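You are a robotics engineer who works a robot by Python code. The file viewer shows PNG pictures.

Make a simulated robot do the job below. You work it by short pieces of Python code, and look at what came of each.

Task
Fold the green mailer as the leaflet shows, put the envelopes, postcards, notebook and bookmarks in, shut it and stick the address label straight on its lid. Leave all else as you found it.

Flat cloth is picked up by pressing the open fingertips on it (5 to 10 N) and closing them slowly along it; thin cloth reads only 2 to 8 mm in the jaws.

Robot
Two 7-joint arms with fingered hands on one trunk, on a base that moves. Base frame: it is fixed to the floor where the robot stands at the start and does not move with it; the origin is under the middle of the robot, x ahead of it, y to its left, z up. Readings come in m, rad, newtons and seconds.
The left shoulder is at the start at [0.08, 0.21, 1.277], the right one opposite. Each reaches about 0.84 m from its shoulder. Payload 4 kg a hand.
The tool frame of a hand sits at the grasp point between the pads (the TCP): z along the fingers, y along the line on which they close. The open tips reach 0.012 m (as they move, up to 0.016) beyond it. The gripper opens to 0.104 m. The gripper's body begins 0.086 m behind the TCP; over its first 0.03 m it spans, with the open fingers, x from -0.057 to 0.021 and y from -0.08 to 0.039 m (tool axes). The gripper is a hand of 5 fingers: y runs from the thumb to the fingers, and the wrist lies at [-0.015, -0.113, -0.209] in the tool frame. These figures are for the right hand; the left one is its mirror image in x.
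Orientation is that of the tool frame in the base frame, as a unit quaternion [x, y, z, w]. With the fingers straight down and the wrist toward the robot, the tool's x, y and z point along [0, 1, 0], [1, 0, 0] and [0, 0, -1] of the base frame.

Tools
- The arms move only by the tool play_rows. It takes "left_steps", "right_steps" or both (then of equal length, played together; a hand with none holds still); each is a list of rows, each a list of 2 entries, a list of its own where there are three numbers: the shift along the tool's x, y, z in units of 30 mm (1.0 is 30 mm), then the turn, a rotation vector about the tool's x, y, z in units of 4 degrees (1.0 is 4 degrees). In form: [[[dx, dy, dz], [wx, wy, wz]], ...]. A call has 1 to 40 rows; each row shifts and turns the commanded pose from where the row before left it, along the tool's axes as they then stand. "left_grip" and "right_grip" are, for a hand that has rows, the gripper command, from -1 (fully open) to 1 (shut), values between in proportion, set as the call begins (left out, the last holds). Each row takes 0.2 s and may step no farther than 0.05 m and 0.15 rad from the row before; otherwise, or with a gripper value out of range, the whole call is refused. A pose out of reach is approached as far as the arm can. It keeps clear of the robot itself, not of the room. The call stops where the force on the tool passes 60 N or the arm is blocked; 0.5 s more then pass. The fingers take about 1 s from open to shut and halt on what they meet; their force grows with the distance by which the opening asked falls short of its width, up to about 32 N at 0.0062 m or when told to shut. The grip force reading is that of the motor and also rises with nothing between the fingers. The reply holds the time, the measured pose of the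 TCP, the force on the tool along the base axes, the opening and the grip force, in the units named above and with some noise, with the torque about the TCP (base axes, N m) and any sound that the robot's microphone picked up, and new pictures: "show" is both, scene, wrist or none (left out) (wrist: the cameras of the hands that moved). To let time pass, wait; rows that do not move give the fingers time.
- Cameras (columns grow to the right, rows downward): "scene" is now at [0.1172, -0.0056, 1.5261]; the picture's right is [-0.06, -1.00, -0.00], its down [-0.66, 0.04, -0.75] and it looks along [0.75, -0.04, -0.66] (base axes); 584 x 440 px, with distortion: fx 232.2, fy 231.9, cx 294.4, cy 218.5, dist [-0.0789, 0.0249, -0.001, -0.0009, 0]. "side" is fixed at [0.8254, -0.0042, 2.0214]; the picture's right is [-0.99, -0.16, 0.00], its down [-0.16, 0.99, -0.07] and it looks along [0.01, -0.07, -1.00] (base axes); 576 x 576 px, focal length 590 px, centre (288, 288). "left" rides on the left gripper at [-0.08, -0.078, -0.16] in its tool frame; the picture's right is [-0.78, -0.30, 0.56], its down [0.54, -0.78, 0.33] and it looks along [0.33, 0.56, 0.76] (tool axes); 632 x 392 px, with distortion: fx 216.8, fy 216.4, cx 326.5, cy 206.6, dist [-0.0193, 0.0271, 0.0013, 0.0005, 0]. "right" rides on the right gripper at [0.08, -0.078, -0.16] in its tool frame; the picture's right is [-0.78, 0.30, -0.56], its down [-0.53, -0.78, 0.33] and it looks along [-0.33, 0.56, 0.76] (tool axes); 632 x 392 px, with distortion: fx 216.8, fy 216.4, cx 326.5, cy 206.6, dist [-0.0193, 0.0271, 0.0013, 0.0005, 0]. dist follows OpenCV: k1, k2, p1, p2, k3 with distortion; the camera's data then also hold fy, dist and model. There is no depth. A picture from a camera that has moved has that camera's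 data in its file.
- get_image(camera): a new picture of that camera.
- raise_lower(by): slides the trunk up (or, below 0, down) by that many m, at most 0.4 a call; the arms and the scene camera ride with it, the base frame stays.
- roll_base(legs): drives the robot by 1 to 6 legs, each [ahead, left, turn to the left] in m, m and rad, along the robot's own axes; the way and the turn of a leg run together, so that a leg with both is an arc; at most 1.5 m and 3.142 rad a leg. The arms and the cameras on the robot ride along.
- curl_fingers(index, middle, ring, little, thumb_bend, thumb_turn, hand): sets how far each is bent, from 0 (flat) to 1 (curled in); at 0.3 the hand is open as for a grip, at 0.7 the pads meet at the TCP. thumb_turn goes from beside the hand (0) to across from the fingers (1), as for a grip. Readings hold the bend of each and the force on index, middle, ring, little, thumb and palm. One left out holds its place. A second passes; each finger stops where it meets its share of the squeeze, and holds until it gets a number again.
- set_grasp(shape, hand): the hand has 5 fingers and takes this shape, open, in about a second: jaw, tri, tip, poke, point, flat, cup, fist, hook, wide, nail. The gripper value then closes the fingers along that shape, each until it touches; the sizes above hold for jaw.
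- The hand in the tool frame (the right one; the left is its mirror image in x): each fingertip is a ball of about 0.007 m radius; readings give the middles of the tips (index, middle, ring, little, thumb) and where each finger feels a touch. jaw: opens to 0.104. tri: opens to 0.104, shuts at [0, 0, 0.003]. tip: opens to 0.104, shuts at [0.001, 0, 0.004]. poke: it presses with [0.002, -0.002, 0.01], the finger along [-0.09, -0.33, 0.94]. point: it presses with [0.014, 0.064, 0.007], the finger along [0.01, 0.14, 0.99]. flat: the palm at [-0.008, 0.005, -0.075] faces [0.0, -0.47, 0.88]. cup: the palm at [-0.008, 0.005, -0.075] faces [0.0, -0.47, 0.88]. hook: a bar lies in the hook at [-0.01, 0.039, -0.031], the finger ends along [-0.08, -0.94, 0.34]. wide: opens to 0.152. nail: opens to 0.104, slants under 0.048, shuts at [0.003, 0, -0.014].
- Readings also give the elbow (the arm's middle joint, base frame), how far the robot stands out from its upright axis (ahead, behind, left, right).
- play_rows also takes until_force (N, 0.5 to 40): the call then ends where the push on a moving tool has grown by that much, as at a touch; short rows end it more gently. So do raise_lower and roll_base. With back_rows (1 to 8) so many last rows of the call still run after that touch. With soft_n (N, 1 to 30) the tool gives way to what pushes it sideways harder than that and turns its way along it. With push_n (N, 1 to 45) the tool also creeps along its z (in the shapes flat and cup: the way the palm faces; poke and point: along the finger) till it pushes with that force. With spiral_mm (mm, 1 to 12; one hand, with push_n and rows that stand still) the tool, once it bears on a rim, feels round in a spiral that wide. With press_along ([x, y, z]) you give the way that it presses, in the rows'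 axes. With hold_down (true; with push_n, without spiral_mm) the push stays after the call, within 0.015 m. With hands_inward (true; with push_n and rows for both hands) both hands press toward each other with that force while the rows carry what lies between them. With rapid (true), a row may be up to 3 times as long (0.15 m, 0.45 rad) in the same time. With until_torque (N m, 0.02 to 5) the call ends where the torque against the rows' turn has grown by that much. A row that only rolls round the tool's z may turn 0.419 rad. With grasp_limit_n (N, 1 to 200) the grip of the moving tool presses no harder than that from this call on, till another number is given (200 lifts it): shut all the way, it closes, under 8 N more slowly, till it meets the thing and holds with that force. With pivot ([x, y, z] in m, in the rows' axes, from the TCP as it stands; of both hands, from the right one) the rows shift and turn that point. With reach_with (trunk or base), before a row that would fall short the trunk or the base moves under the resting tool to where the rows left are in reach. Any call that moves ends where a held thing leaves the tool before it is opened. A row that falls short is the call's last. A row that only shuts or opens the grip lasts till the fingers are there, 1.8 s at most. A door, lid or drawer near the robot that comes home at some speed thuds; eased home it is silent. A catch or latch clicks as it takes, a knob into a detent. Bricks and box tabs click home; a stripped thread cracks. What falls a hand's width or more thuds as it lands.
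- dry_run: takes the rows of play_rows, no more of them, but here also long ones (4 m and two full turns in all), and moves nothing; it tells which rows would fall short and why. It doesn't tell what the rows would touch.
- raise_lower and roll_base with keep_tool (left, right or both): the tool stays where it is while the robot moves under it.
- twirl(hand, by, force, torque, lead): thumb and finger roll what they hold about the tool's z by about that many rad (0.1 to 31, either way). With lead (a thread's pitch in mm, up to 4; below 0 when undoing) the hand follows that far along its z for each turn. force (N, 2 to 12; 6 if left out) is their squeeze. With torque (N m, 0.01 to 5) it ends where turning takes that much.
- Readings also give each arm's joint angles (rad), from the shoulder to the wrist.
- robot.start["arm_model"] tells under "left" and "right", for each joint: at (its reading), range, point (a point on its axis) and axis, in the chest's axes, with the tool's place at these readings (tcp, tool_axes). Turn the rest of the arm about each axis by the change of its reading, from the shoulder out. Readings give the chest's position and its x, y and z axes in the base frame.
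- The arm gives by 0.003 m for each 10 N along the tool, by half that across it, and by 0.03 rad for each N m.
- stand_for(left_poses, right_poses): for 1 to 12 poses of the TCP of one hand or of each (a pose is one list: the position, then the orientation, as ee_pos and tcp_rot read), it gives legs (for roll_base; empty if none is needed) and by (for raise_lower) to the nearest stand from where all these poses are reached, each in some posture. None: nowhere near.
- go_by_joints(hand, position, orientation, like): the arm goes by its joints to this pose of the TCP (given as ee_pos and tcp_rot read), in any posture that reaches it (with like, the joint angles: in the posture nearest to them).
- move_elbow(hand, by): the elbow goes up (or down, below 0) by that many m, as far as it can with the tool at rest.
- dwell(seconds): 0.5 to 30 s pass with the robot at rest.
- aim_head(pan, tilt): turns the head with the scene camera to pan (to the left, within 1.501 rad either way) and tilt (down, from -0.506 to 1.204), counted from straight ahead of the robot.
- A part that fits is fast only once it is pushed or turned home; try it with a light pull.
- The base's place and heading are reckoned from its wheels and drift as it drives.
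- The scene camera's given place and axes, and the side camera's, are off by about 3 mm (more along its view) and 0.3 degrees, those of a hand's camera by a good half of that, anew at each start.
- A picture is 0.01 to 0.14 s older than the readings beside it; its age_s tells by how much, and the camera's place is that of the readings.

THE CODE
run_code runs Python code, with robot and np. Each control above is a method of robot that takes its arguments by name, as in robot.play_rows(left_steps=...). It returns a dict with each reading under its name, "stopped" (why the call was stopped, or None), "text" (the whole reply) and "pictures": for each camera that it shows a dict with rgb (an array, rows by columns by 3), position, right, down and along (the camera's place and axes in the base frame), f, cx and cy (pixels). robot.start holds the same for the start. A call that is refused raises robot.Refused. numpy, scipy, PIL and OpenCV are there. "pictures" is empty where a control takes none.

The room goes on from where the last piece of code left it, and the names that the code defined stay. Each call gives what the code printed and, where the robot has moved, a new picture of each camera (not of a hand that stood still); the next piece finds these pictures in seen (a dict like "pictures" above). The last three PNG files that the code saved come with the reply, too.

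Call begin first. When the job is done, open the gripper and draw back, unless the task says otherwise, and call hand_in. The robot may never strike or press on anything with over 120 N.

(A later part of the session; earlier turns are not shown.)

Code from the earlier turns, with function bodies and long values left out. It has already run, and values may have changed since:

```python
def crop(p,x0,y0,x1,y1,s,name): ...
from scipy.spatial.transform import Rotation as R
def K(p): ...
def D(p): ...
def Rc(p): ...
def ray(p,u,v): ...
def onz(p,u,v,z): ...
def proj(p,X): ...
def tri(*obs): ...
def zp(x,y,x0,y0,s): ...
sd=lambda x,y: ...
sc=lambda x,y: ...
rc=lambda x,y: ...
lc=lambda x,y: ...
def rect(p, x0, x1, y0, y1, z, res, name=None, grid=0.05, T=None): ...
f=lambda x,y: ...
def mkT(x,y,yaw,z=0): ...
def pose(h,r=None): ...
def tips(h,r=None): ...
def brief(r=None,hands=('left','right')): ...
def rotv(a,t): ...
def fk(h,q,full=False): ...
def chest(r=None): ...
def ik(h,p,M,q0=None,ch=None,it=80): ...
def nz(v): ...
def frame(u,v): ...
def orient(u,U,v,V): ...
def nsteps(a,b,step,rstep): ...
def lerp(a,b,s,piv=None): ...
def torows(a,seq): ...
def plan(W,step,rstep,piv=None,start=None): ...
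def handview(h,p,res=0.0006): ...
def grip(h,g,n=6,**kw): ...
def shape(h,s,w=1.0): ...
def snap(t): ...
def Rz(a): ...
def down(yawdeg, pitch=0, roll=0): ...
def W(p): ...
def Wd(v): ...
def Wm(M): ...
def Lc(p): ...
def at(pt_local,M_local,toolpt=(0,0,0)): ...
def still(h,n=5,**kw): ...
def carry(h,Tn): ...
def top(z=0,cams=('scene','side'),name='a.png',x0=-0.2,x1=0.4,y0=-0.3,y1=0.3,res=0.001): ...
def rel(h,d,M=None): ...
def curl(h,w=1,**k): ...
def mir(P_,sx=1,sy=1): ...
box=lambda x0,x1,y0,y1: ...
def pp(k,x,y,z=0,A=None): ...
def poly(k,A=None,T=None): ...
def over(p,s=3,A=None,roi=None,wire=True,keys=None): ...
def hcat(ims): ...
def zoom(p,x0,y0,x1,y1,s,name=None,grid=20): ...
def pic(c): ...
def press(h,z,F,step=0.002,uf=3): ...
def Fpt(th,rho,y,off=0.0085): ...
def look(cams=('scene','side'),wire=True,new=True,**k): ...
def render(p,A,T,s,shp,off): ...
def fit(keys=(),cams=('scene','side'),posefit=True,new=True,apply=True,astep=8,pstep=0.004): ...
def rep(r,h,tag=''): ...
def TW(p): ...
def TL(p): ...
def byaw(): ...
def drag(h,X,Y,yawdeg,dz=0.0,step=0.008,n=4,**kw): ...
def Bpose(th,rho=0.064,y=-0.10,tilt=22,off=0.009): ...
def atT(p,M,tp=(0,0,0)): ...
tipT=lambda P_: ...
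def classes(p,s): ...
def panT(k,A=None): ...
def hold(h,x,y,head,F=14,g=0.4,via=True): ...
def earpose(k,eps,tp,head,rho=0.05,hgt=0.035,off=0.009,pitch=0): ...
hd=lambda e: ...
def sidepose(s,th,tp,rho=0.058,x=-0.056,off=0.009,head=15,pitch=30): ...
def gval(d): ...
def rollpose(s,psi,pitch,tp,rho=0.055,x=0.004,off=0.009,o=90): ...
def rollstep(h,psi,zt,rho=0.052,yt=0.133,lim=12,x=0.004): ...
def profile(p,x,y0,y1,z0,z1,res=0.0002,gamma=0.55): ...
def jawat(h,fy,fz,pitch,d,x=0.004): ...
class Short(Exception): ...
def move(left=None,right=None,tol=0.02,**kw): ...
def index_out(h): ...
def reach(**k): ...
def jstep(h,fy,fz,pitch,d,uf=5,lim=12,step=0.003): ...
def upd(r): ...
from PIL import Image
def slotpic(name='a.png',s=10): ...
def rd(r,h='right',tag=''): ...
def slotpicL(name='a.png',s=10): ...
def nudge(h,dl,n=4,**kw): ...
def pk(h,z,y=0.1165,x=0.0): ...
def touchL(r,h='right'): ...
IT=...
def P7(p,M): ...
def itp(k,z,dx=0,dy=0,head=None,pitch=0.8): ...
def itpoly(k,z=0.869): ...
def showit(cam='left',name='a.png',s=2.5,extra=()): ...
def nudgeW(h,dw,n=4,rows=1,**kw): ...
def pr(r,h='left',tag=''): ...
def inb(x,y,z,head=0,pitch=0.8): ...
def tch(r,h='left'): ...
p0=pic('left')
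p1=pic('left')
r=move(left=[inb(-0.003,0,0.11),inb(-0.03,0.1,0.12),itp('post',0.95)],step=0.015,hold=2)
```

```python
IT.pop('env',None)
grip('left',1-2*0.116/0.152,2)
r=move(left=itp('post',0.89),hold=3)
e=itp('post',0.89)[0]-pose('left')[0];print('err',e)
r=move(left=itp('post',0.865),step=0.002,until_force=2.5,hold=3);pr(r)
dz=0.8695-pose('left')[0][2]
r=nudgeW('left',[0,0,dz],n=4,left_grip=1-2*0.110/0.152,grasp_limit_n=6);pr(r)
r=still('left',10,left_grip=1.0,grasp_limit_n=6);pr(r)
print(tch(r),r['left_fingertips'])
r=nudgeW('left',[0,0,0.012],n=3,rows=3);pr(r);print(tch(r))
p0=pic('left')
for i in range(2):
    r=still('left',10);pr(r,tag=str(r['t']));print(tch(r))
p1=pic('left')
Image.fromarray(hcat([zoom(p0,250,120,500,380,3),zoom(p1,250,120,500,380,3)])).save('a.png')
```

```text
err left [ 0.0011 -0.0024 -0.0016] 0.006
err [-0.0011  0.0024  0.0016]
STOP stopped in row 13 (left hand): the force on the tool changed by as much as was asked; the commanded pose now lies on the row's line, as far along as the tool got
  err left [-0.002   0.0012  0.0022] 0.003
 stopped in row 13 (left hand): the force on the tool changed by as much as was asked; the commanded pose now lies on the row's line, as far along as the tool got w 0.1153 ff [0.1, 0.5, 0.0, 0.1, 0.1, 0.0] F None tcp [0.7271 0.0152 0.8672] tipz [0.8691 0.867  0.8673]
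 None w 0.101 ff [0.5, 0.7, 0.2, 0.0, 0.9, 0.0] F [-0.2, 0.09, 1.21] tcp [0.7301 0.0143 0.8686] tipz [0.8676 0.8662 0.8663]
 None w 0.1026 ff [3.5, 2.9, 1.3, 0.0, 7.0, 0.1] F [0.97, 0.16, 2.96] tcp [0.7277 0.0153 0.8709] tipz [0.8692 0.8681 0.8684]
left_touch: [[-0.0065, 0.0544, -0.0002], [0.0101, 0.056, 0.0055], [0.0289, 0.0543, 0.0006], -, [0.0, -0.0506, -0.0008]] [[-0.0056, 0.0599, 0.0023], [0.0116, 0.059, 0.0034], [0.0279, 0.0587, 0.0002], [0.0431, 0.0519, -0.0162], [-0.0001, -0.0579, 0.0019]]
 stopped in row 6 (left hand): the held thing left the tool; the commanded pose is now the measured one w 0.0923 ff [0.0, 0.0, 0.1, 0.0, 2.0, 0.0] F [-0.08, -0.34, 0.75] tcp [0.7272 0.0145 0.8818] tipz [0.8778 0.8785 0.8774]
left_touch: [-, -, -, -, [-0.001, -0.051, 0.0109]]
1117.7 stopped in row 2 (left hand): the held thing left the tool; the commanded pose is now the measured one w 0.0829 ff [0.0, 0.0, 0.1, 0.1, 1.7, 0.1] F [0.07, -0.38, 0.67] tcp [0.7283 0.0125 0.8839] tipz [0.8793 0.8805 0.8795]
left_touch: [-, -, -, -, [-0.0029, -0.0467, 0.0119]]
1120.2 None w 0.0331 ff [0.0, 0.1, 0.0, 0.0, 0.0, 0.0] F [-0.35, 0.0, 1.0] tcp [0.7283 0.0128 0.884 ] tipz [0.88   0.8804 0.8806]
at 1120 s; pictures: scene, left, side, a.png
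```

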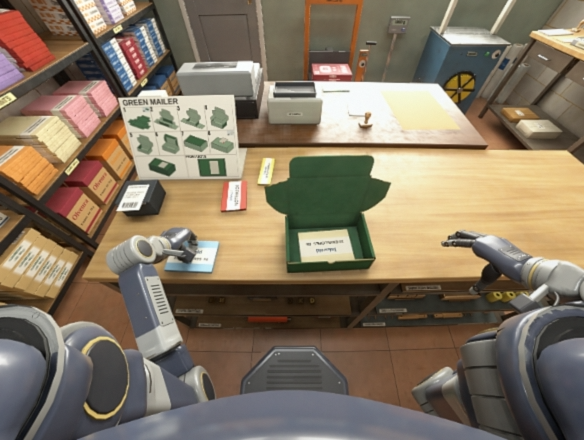

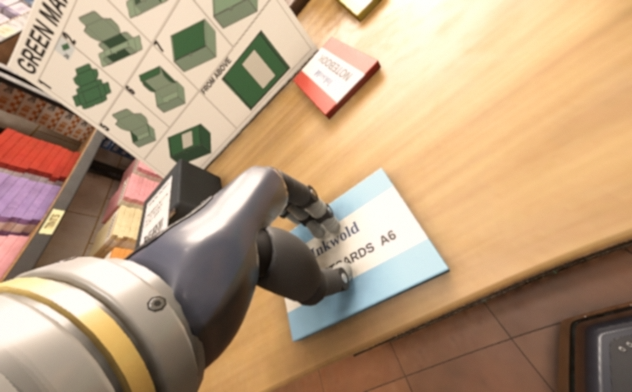

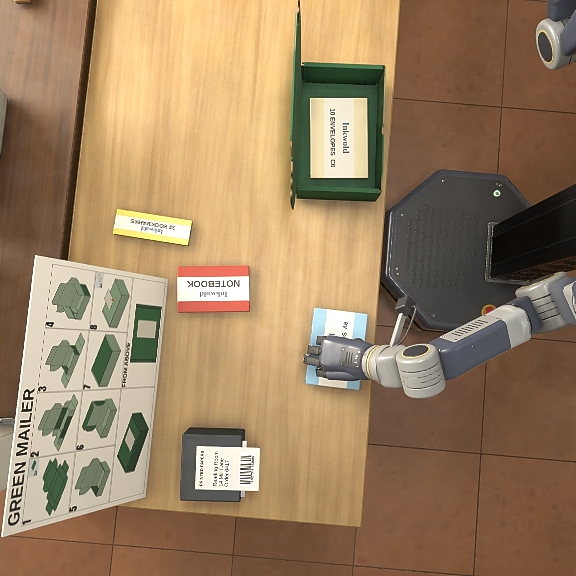

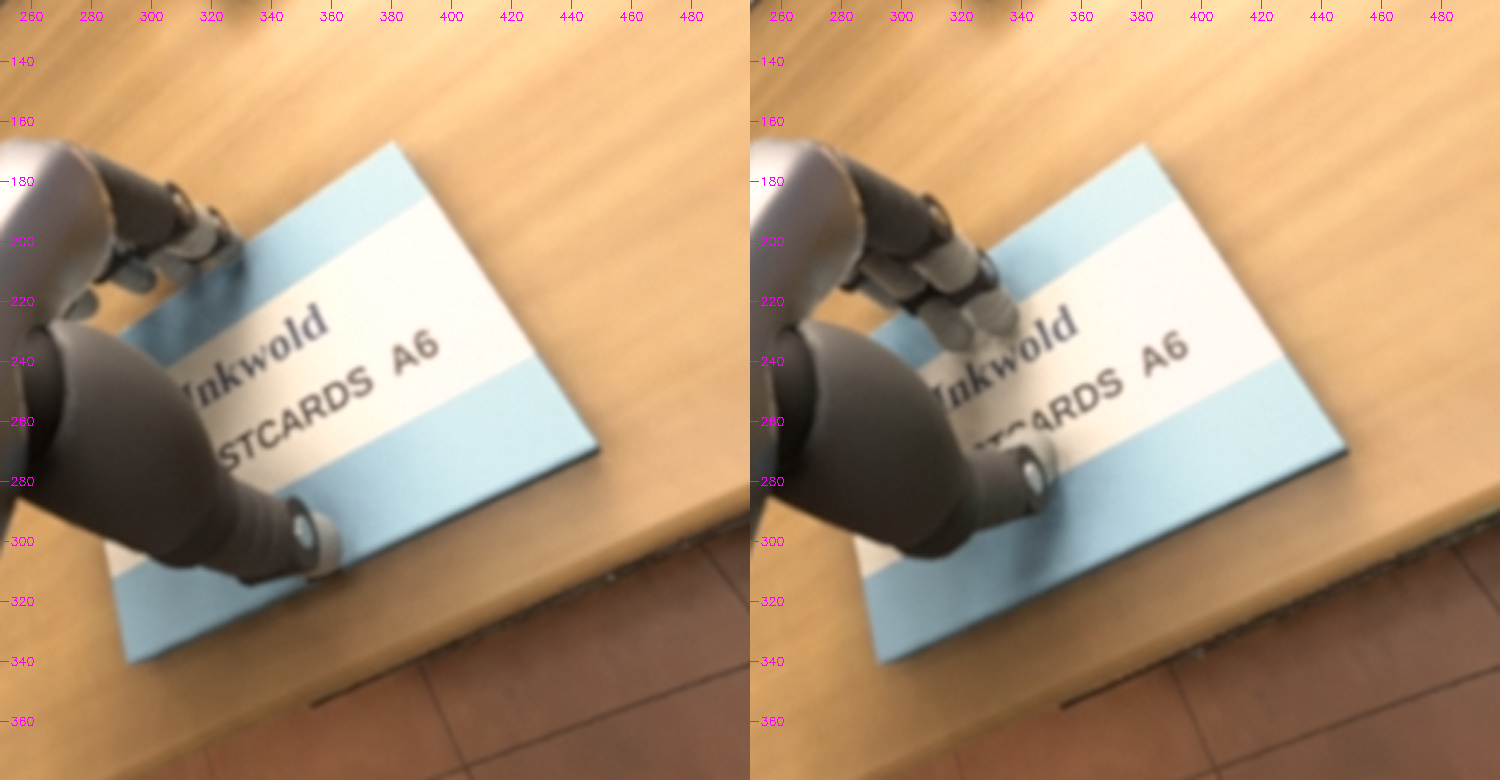

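```python
r=move(left=rel('left',[0,0,0.04]),left_grip=1-2*0.105/0.152,hold=5)
r=still('left',4);TC=np.mean([still('left',1)['left_fingertips'] for _ in range(4)],0);print(TC,r['left_bend'])
def tripod(T,c,yaw,extra_pitch=0):
    t,m,g=T[4],T[1],T[2];e1=(m+g)/2-t;e1/=np.linalg.norm(e1);e2=g-m;e2-=e1*(e1@e2);e2/=np.linalg.norm(e2)
    A=np.array([e1,e2,np.cross(e1,e2)]).T;M=Rz(yaw)@R.from_euler('y',-extra_pitch,degrees=True).as_matrix()@A.T
    return np.array(c,float)-M@((t+(m+g)/2)/2),M
r=grip('left',1-2*0.116/0.152,5);print(r['left_bend'])
r=curl('left',w=1.0,index=0.1,little=0.1);print(r['left_fingertips'],r['left_bend'])
P={c:pic(c) for c in ('side','left')}
b=rect(P['left'],0.64,0.82,-0.1,0.12,0.8714,0.0004,grid=0.02);Image.fromarray(b).save('b.png')
r=move(left=tripod(TC,[0.730,0.017,0.89],1.0),hold=3);print(tips('left'))
p=showit()
```

```text
[[-0.0066  0.0594  0.0032]
 [ 0.0116  0.0591  0.0037]
 [ 0.0277  0.0596 -0.0005]
 [ 0.0422  0.0554 -0.0196]
 [-0.0005 -0.0597  0.0017]] [0.31, 0.3, 0.3, 0.31, 0.29, 0.97]
[0.28, 0.27, 0.26, 0.29, 0.18, 0.97]
[[-0.0091, 0.0807, -0.0095], [0.0117, 0.0644, 0.0019], [0.0287, 0.0656, -0.0028], [0.0477, 0.0628, -0.0228], [-0.0003, -0.0649, -0.0007]] [0.13, 0.27, 0.26, 0.2, 0.07, 0.98]
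[[ 0.8115 -0.0098  0.9118]
 [ 0.7943  0.0094  0.8918]
 [ 0.798   0.0267  0.892 ]
 [ 0.7843  0.0471  0.8989]
 [ 0.6647  0.017   0.892 ]]
at 1132 s; pictures: scene, left, side, b.png, a.png
```

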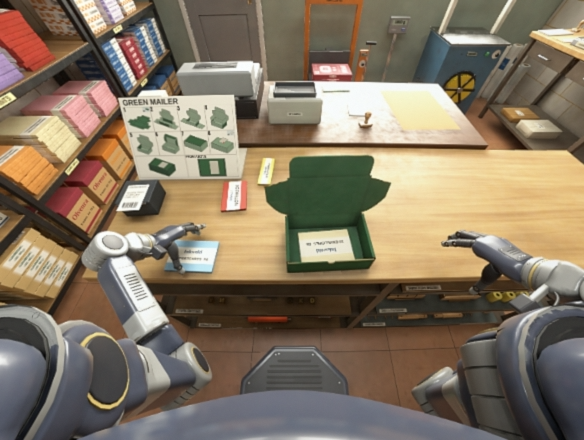

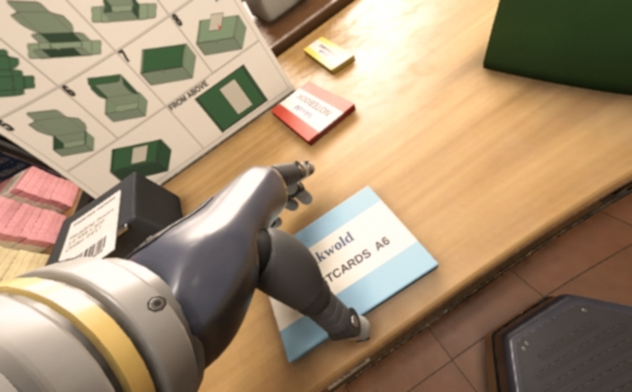

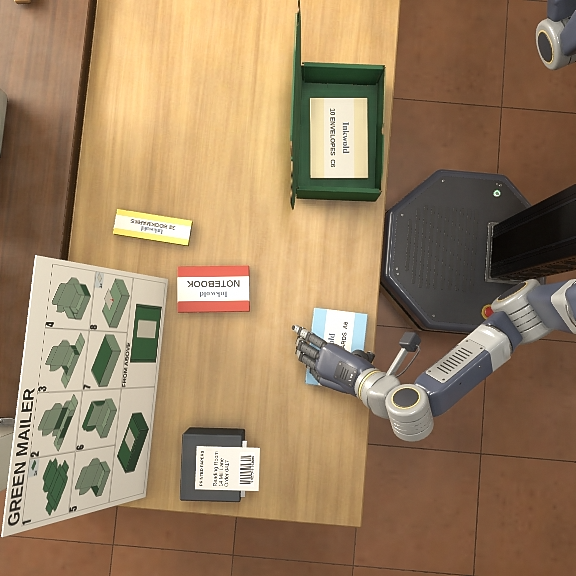

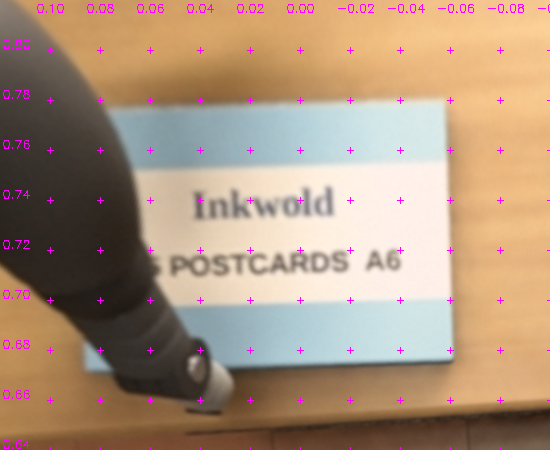

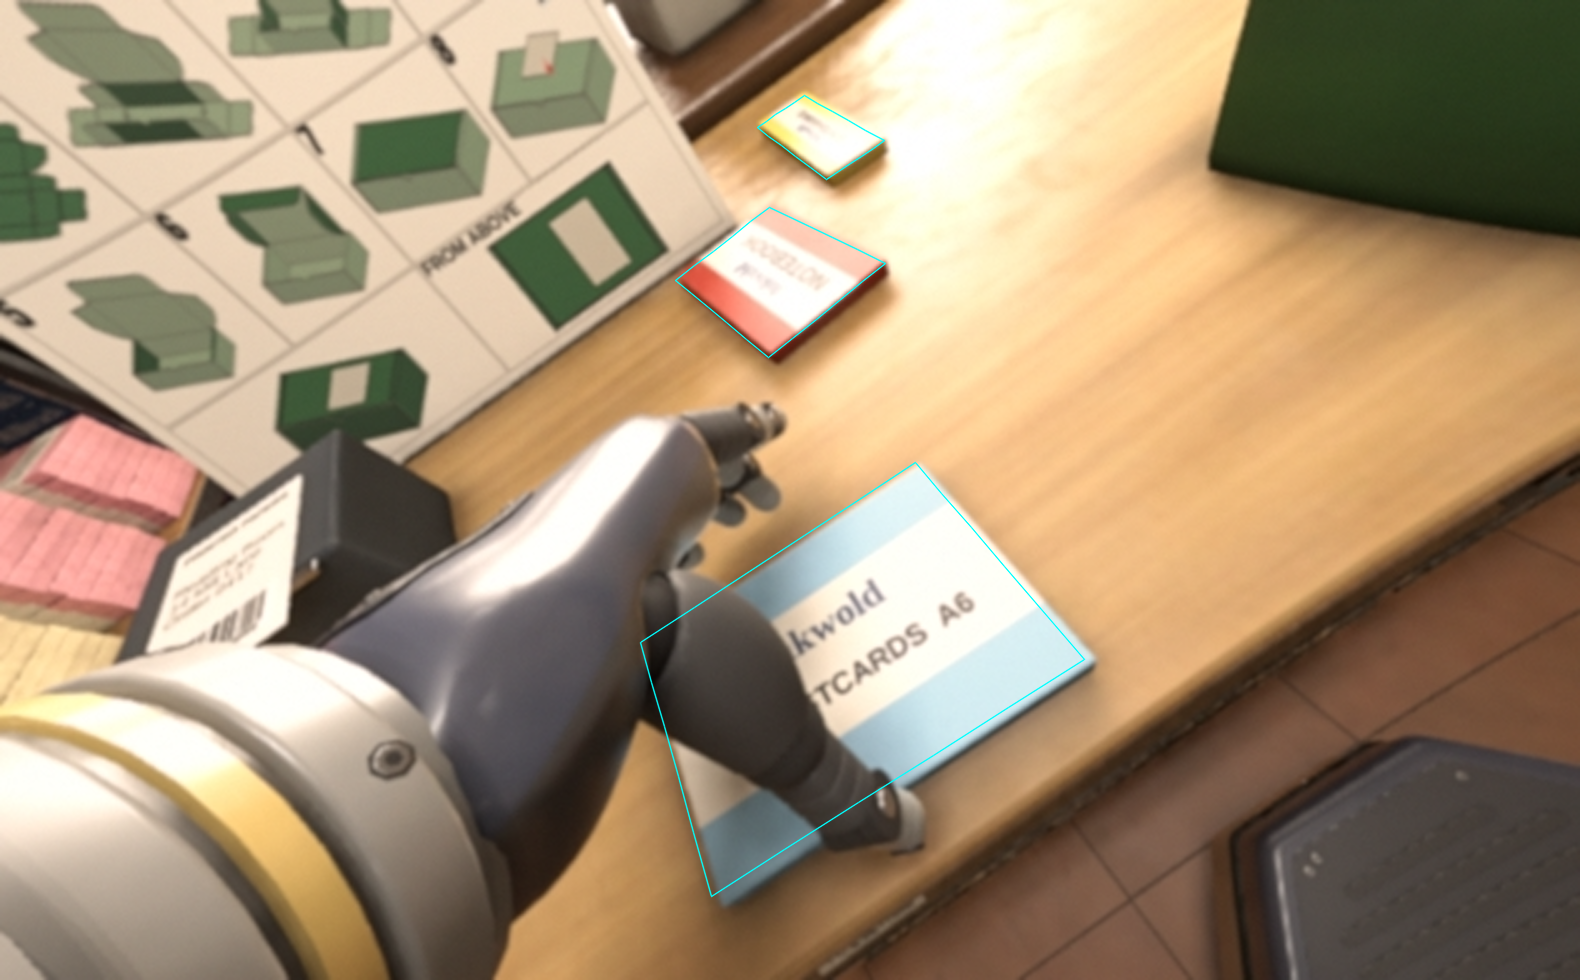

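```python
c0=[0.7265,0.0140]
r=curl('left',w=0.5,index=0.23,little=0.15);print(r['left_fingertips'])
r=move(left=tripod(TC,c0+[0.877],1.5),step=0.005,hold=3);print(tips('left'))
r=move(left=tripod(TC,c0+[0.8655],1.5),step=0.002,until_force=3,hold=3,grasp_limit_n=9);pr(r);print(tips('left'))
r=curl('left',w=1.0,middle=0.7,ring=0.7,thumb_bend=0.7);pr(r);print(tch(r),r['left_fingertips'],r['left_bend']);print(tips('left'))
r=nudgeW('left',[0,0,0.012],n=3,rows=3);pr(r);print(tch(r))
p0=pic('left')
if not r['stopped']:
    for i in range(2):
        r=still('left',10);pr(r,tag=str(r['t']));print(tch(r))
p1=pic('left')
Image.fromarray(hcat([zoom(p0,250,120,500,380,3),zoom(p1,250,120,500,380,3)])).save('a.png')
```

```text
[[-0.0071, 0.0676, -0.0005], [0.0117, 0.0644, 0.0019], [0.0287, 0.0656, -0.0028], [0.0428, 0.0482, -0.0157], [-0.0007, -0.0649, -0.0008]]
[[ 0.7916 -0.01    0.8858]
 [ 0.7897  0.0072  0.8772]
 [ 0.7933  0.0245  0.8776]
 [ 0.778   0.0436  0.886 ]
 [ 0.6594  0.0145  0.8788]]
  err left [0.0019 0.0021 0.0023] 0.005
 None w 0.1193 ff [0.0, 0.1, 0.1, 0.1, 0.0, 0.1] F [-0.3, 0.04, 0.1] tcp [0.7272 0.0073 0.8718] tipz [0.8786 0.8699 0.8705]
[[ 0.7944 -0.0079  0.8786]
 [ 0.7926  0.0092  0.8699]
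 [ 0.7962  0.0265  0.8701]
 [ 0.7809  0.0457  0.8781]
 [ 0.6623  0.0168  0.8705]]
 None w 0.1083 ff [0.0, 3.5, 5.0, 0.1, 7.6, 0.0] F [-1.06, -1.74, 3.93] tcp [0.7279 0.0064 0.8737] tipz [0.8808 0.8701 0.8684]
left_touch: [-, [0.0161, 0.0556, 0.0029], [0.0349, 0.0548, 0.0009], -, [0.0004, -0.0481, -0.0006]] [[-0.0066, 0.0689, -0.0021], [0.0165, 0.0608, 0.0025], [0.0339, 0.057, -0.0001], [0.0428, 0.0482, -0.0157], [-0.001, -0.0539, 0.003]] [0.22, 0.29, 0.32, 0.39, 0.34, 0.97]
[[ 0.7951 -0.0087  0.8808]
 [ 0.7905  0.0133  0.8701]
 [ 0.7892  0.0311  0.8679]
 [ 0.7816  0.0449  0.8803]
 [ 0.6745  0.012   0.8684]]
 None w 0.1085 ff [0.0, 3.7, 4.2, 0.0, 7.2, 0.0] F [-0.29, -0.16, -1.16] tcp [0.7274 0.0069 0.8833] tipz [0.8901 0.8785 0.878 ]
left_touch: [-, [0.016, 0.0566, 0.0025], [0.0344, 0.0533, -0.002], -, [0.0015, -0.0484, -0.0003]]
1145.5 None w 0.1085 ff [0.1, 3.7, 4.2, 0.0, 7.2, 0.1] F [0.09, 0.08, -1.41] tcp [0.7274 0.0067 0.8833] tipz [0.8901 0.8785 0.878 ]
left_touch: [-, [0.0162, 0.0561, 0.0031], [0.0345, 0.0531, -0.0021], -, [0.0012, -0.0473, -0.0003]]
1147.6 None w 0.1085 ff [0.1, 3.7, 4.2, 0.1, 7.1, 0.0] F [-0.02, -0.09, -1.36] tcp [0.7274 0.0067 0.8832] tipz [0.89   0.8784 0.8779]
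left_touch: [-, [0.0158, 0.0555, 0.0033], [0.0358, 0.0535, -0.0015], -, [0.0011, -0.0471, -0.0001]]
at 1148 s; pictures: scene, left, side, a.png
```

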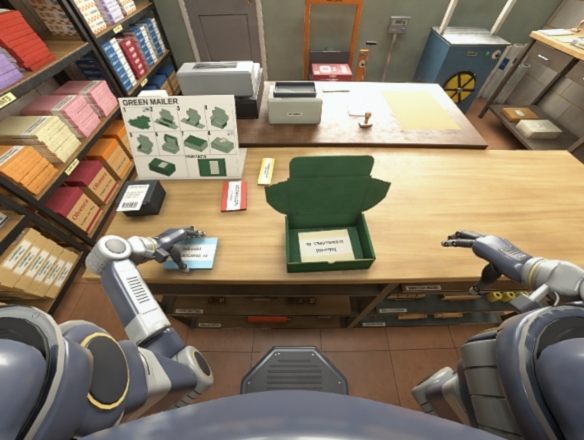

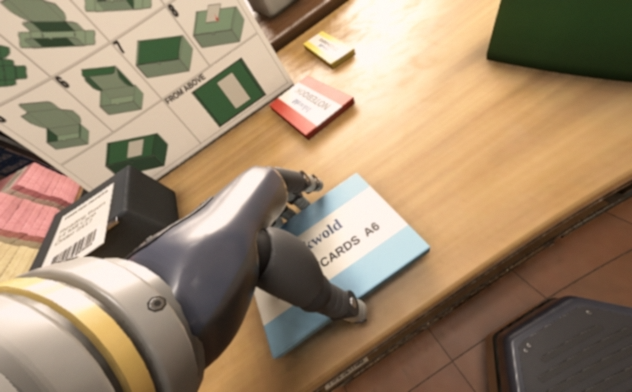

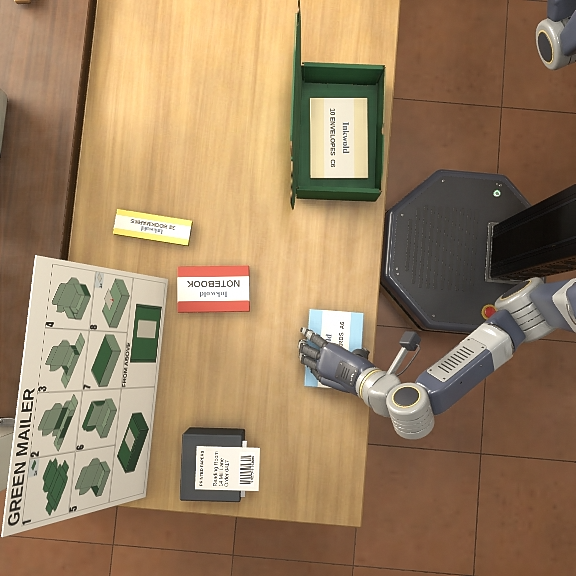

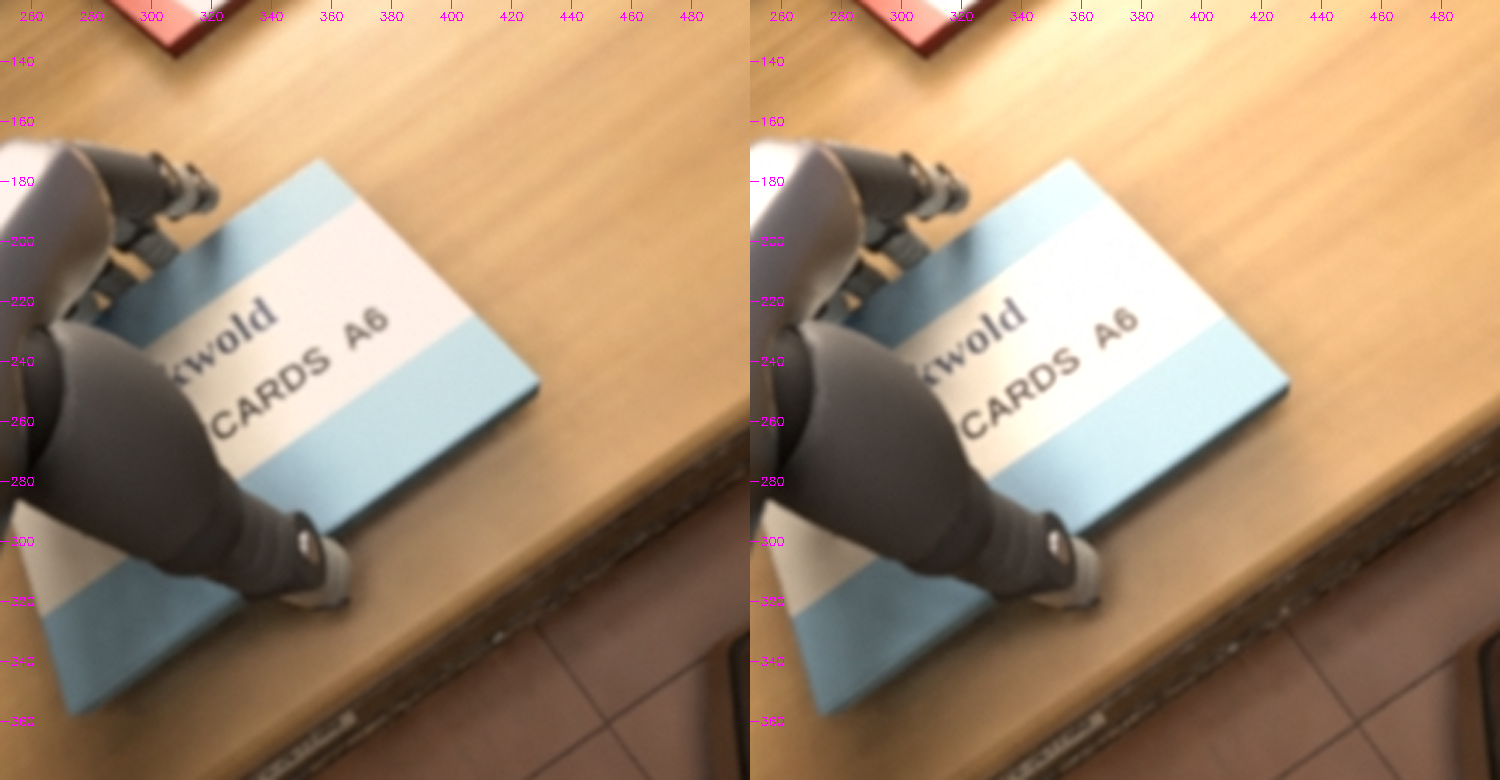

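```python
def held(c,yaw,h='left'):
    p,M=pose(h);Ti=Rz(yaw);return (M.T@(np.array(c)-p),Ti.T@M)
def putW(H,c,yaw):
    M=Rz(yaw)@H[1];return np.array(c,float)-M@H[0],M
def putB(H,x,y,z,dyaw=0): return putW(H,W([x,y,z]),byaw()+dyaw)
H=held([0.731,0.014,0.8705],3.7)   # pack's bottom centre
ws=[putW(H,[0.735,0.0,0.905],4),putB(H,-0.018,0.27,0.095),putB(H,-0.015,0,0.095),putB(H,-0.002,0,0.09)]
r=move(left=ws+[putB(H,-0.002,0,0.012)],dry=True)
if 'every row' in r['text']:
    r=move(left=ws,step=0.016);pr(r);print(tch(r))
    if not r['stopped']:
        r=move(left=putB(H,-0.002,0,0.03),step=0.005,until_force=3,hold=2);pr(r);print(tch(r))
print(Lc(tips('left')))
look(('scene','side','left','right'),wire=False)
```

```text
every row is in reach
left fingertips at the last pose, as now bent (base frame): [[0.852, -0.416, 0.894], [0.847, -0.394, 0.882], [0.844, -0.375, 0.88], [0.836, -0.363, 0.892], [0.73, -0.402, 0.881]]
 None w 0.108 ff [0.0, 3.5, 4.1, 0.0, 7.1, 0.1] F None tcp [ 0.784  -0.4051  0.9664] tipz [0.9731 0.9615 0.9612]
left_touch: [-, [0.0161, 0.0565, 0.0029], [0.0355, 0.0532, -0.0014], -, [0.0007, -0.0474, 0.0007]]
 None w 0.108 ff [0.0, 3.6, 4.1, 0.0, 7.1, 0.1] F [-0.29, 0.08, -1.37] tcp [ 0.7836 -0.4074  0.9028] tipz [0.9095 0.8979 0.8976]
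left_touch: [-, [0.0166, 0.0575, 0.0026], [0.0342, 0.0537, -0.0021], -, [0.0006, -0.0479, 0.0014]]
[[ 0.0589 -0.0284  0.0475]
 [ 0.0572 -0.0065  0.0359]
 [ 0.0556  0.0121  0.0338]
 [ 0.0489  0.0259  0.047 ]
 [-0.0595  0.0007  0.0356]]
at 1160 s; pictures: scene, left, side, a.png, b.png
```

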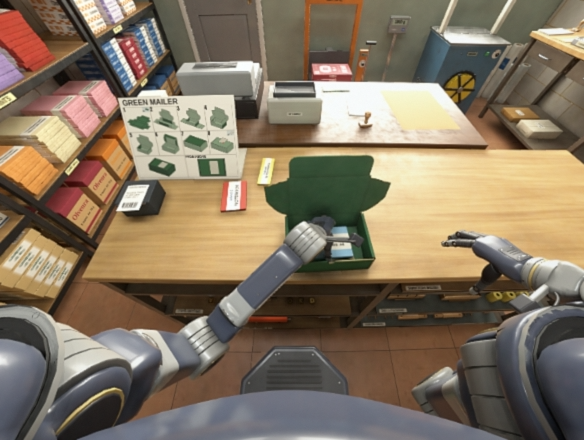

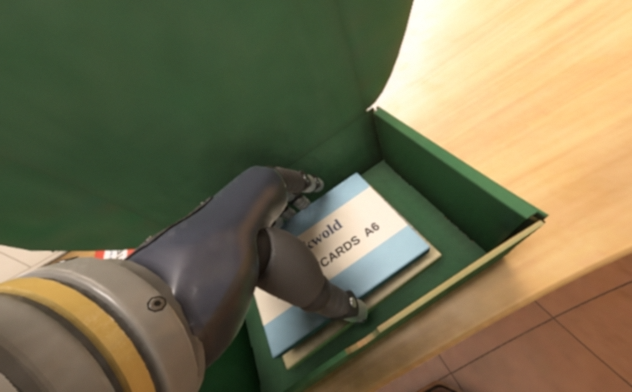

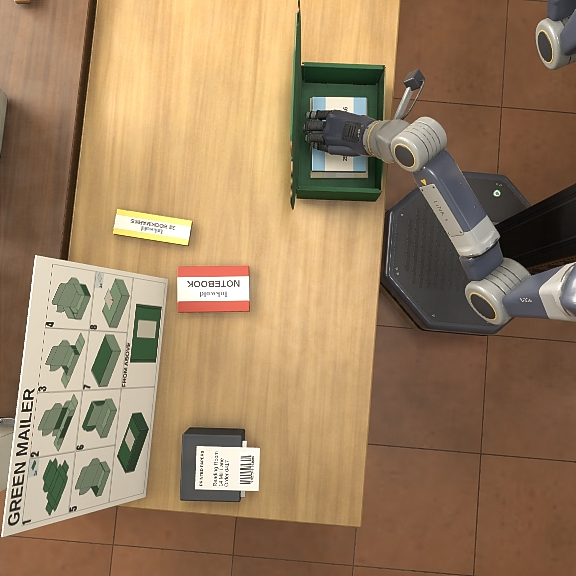

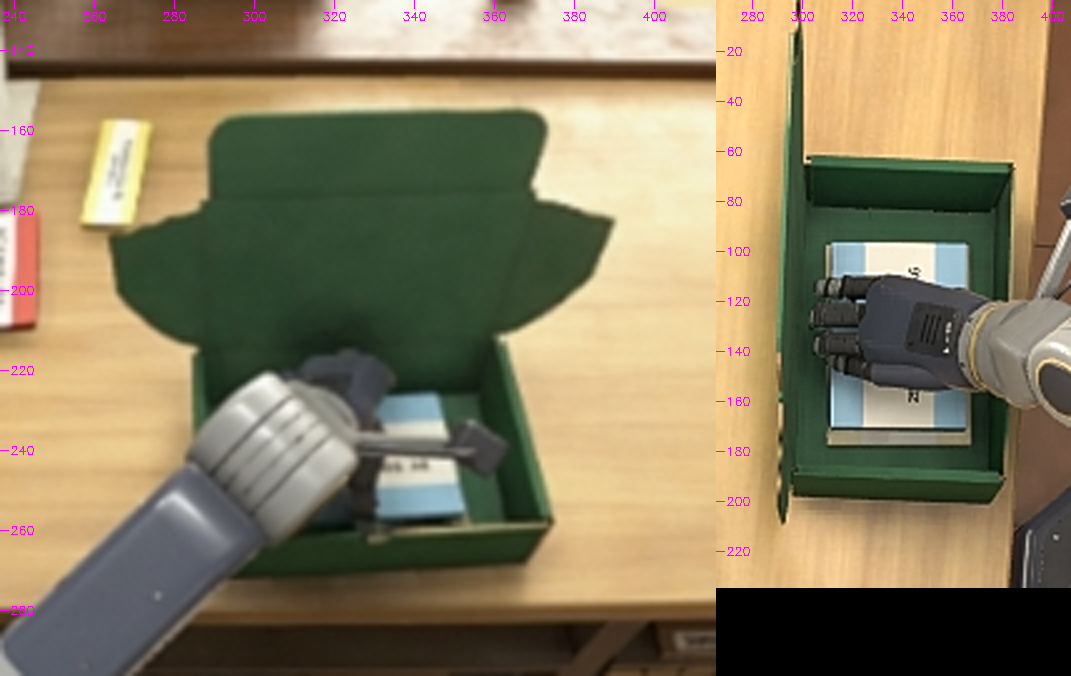

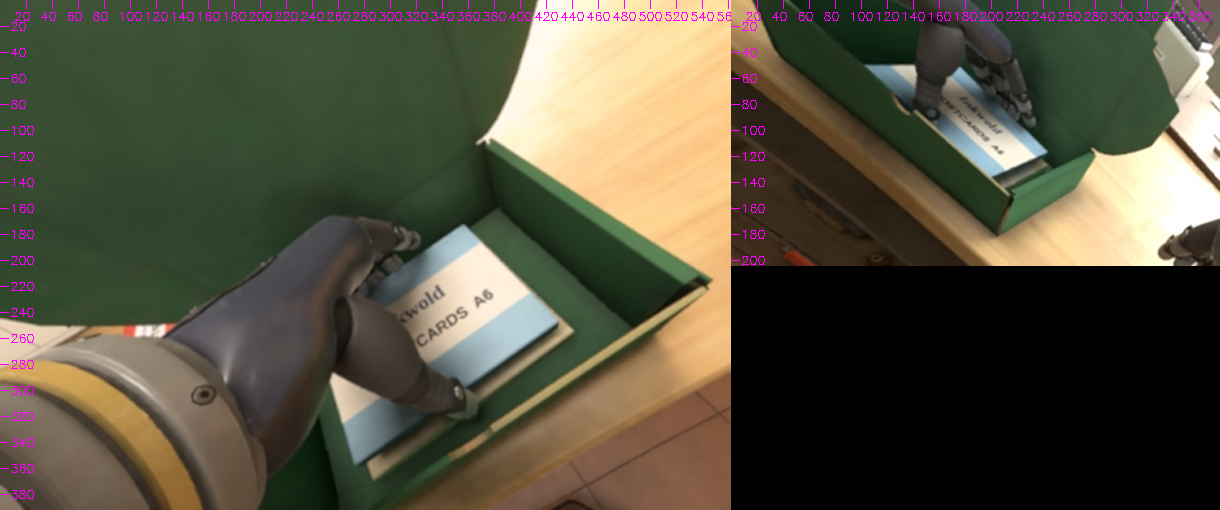

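```python
r=move(left=putB(H,-0.002,0,0.009),step=0.002,until_force=2.5,hold=2);pr(r);print(Lc(tips('left')))
r=still('left',6,left_grip=1-2*0.115/0.152);pr(r);print(tch(r),r['left_shape'])
r=move(left=putB(H,-0.002,0,0.04),step=0.005,hold=1);pr(r)
r=move(left=[putB(H,-0.003,0,0.11),putB(H,-0.03,0.25,0.12)],step=0.018)
IT.pop('post',None)
look(('scene','side'))
for hd in (-80,):
  for nm,c in (('note',[0.975,-0.063,0.867]),('book',[1.10,-0.164,0.867])):
    p,M=tripod(TC,c,hd if nm=='note' else -90)
    print(nm,robot.stand_for(left_poses=[P7(p,M),P7(p+[0,0,0.06],M)])['text'])
    p,M=np.array(c),down(hd+180 if nm=='note' else 90)
    print(nm,'right',robot.stand_for(right_poses=[P7(p,M),P7(p+[0,0,0.06],M)])['text'])
```

```text
STOP stopped in row 10 (left hand): the force on the tool changed by as much as was asked; the commanded pose now lies on the row's line, as far along as the tool got
  err left [-0.0006  0.0013  0.0058] 0.003
 stopped in row 10 (left hand): the force on the tool changed by as much as was asked; the commanded pose now lies on the row's line, as far along as the tool got w 0.1081 ff [0.1, 3.7, 4.1, 0.0, 7.3, 0.0] F None tcp [ 0.7839 -0.4041  0.8895] tipz [0.8964 0.8848 0.8841]
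[[ 0.0596 -0.0254  0.0344]
 [ 0.0579 -0.0034  0.0228]
 [ 0.0564  0.0152  0.0207]
 [ 0.0497  0.029   0.034 ]
 [-0.0588  0.0041  0.0221]]
 None w 0.1155 ff [0.0, 0.2, 0.0, 0.0, 0.0, 0.1] F [0.11, -0.06, 0.16] tcp [ 0.7834 -0.404   0.8896] tipz [0.8956 0.8888 0.8873]
 wide
 None w 0.1154 ff [0.0, 0.1, 0.0, 0.1, 0.0, 0.0] F None tcp [ 0.7864 -0.4053  0.9156] tipz [0.9201 0.9152 0.9133]
  err left [-0.0015  0.0017 -0.0023] 0.009
note legs: [[0.0, 0.3, 0.0], [0.0, 0.0, -1.047]]
by: -0.2
note right legs: [[0.0, 0.075, 0.0], [0.0, 0.0, 1.047]]
by: -0.2
book legs: None
by: None
book right legs: None
by: None
at 1174 s; pictures: scene, left, side, a.png
```

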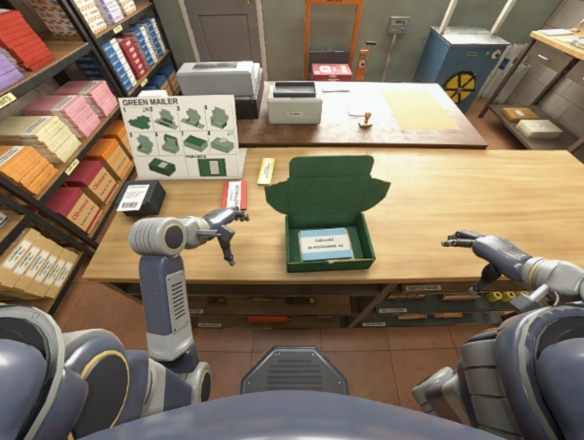

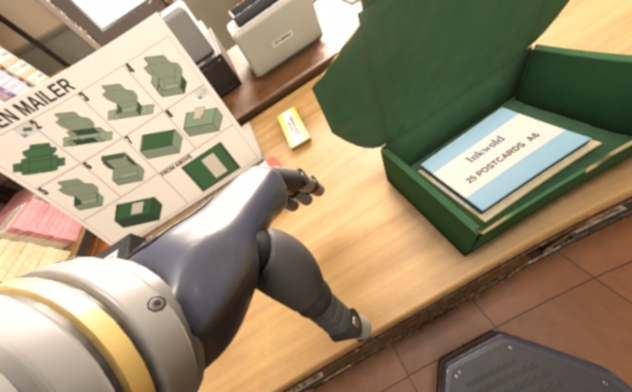

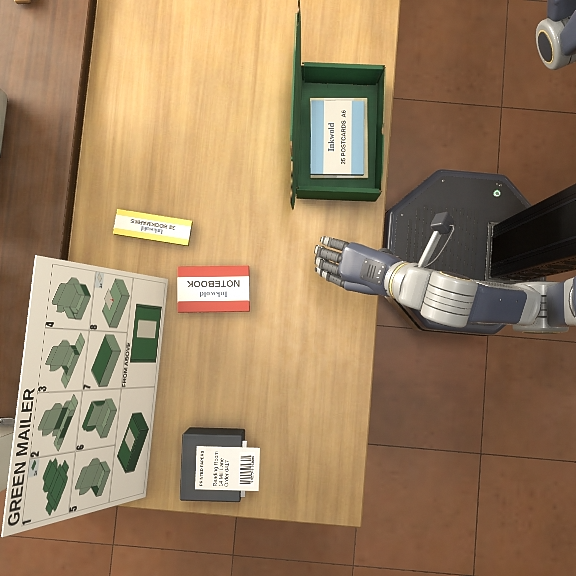

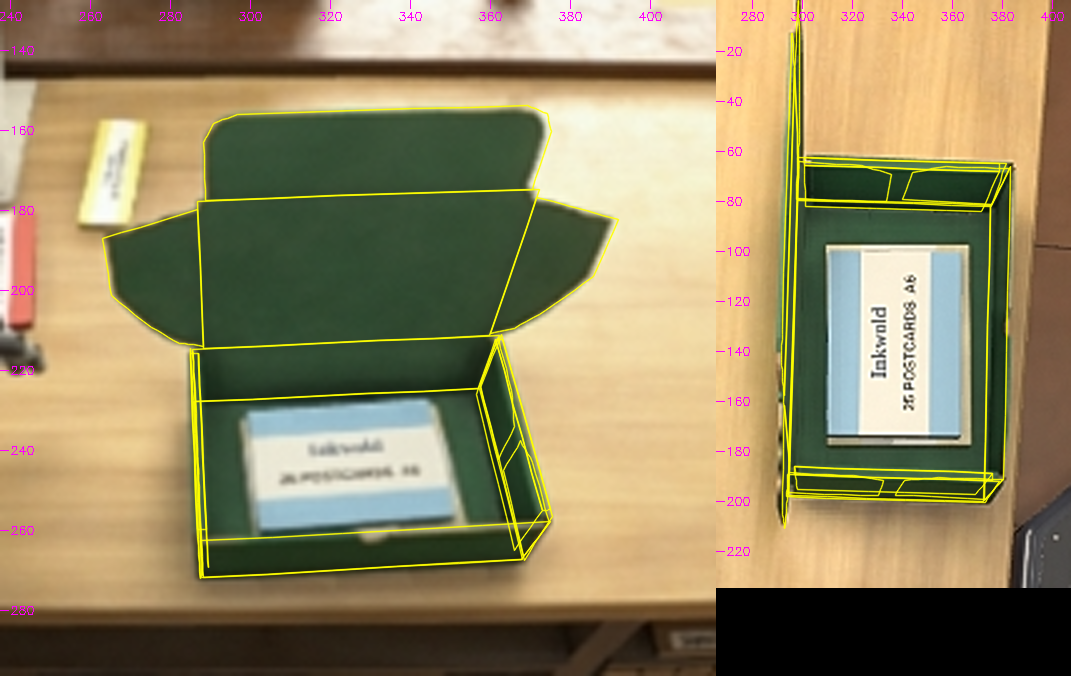

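```python
shape('left','jaw',0.5)
def pinch2(c,head,roll,w):
    # index and thumb tips level, centred on c
    ti=np.array([-0.006,w/2+0.006,0.004]);tt=np.array([0,-w/2-0.006,0.0028])
    e1=ti-tt;e1/=np.linalg.norm(e1);z=np.array([0,0,1.]);z-=e1*(e1@z);z/=np.linalg.norm(z)
    A=np.array([np.cross(e1,z),e1,z]).T
    M=down(head,0,roll)@A.T
    return np.array(c,float)-M@((ti+tt)/2),M
def ipt(k,a,z,b=0):
    x,y,yw,_=IT[k];return np.array([x,y,z])+Rz(yw)@np.array([a,b,0])
for nm,a,hd,w in (('note',-0.045,-80.2,0.09),('note',-0.02,-80.2,0.09),('book',-0.058,-90,0.05)):
    for roll in (15,25,35,42):
        t=pinch2(ipt(nm,a,0.868),hd,roll,w)
        out=[]
        c,CM=chest()
        for dz in (0,-0.1,-0.2):
            q,e,pts=ik('left',*t,ch=(c+[0,0,dz],CM),it=200);out.append(round(e,4))
        print(nm,a,roll,out)
```

```text
note -0.045 15 [np.float64(0.0001), np.float64(0.0002), np.float64(0.0)]
note -0.045 25 [np.float64(0.0001), np.float64(0.0002), np.float64(0.0)]
note -0.045 35 [np.float64(0.0002), np.float64(0.0002), np.float64(0.0)]
note -0.045 42 [np.float64(0.0), np.float64(0.0), np.float64(0.0001)]
note -0.02 15 [np.float64(0.0001), np.float64(0.0001), np.float64(0.0001)]
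note -0.02 25 [np.float64(0.0003), np.float64(0.0), np.float64(0.0001)]
note -0.02 35 [np.float64(0.0), np.float64(0.0), np.float64(0.0001)]
note -0.02 42 [np.float64(0.0001), np.float64(0.0001), np.float64(0.0001)]
book -0.058 15 [np.float64(0.0513), np.float64(0.0311), np.float64(0.0238)]
book -0.058 25 [np.float64(0.0283), np.float64(0.0056), np.float64(0.0002)]
book -0.058 35 [np.float64(0.0087), np.float64(0.0001), np.float64(0.0002)]
book -0.058 42 [np.float64(0.0002), np.float64(0.0002), np.float64(0.0001)]
at 1177 s; pictures: scene, left, side
```

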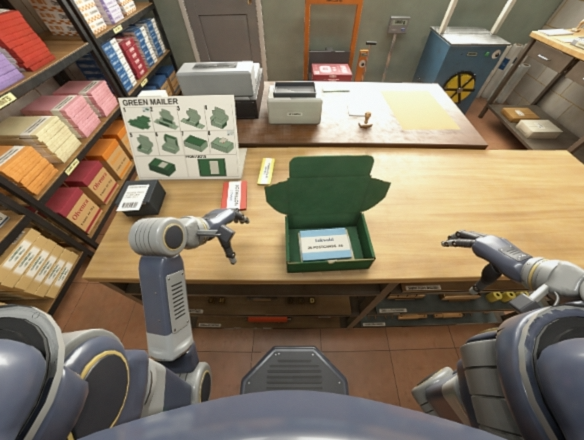

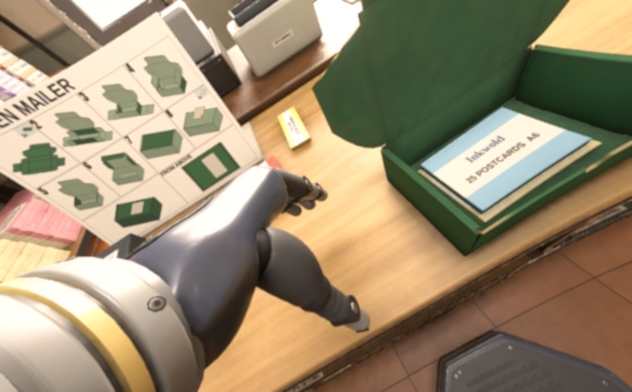

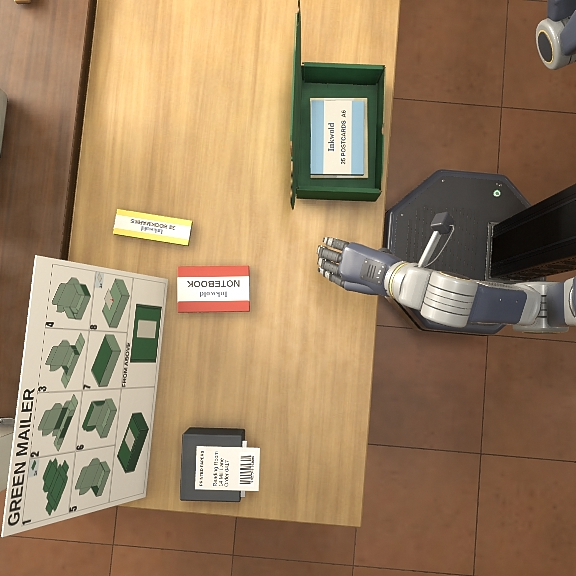

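```python
shape('left','tip',1.0);r=grip('left',-1,3);print(r['left_fingertips'])
TT_=np.array(r['left_fingertips'])
def pinch2(c,head,roll,w):
    ti=np.array([TT_[0,0],w/2+0.006,0.004]);tt=np.array([0,-w/2-0.006,0.0028])
    e1=ti-tt;e1/=np.linalg.norm(e1);z=np.array([0,0,1.]);z-=e1*(e1@z);z/=np.linalg.norm(z)
    A=np.array([np.cross(e1,z),e1,z]).T
    M=down(head,0,roll)@A.T
    return np.array(c,float)-M@((ti+tt)/2),M
ws=[pinch2([0.80,-0.08,0.96],-45,10,0.09),pinch2(ipt('note',-0.04,0.93),-80.2,22,0.09),pinch2(ipt('note',-0.04,0.89),-80.2,22,0.09)]
r=move(left=ws+[pinch2(ipt('note',-0.04,0.867),-80.2,22,0.09),pinch2([0.76,-0.06,0.867],-70,22,0.09)],dry=True)
if 'every row' in r['text']:
    r=move(left=ws,hold=3);print(tips('left'))
    p=showit()
```

```text
[[-0.0017, 0.0576, 0.004], [0.0099, -0.0035, -0.0464], [0.0256, -0.0073, -0.0542], [0.0359, -0.0094, -0.0619], [0.0007, -0.0602, 0.0021]]
every row is in reach
left fingertips at the last pose, as now bent (base frame): [[0.779, -0.116, 0.868], [0.749, -0.061, 0.917], [0.759, -0.054, 0.93], [0.765, -0.049, 0.941], [0.739, -0.006, 0.867]]
  err left [-0.0027 -0.0019  0.0001] 0.005
[[ 0.9482 -0.1275  0.8904]
 [ 0.9292 -0.0678  0.9403]
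 [ 0.94   -0.0617  0.9533]
 [ 0.9461 -0.0582  0.9642]
 [ 0.9287 -0.0113  0.8907]]
at 1187 s; pictures: scene, left, side, a.png
```

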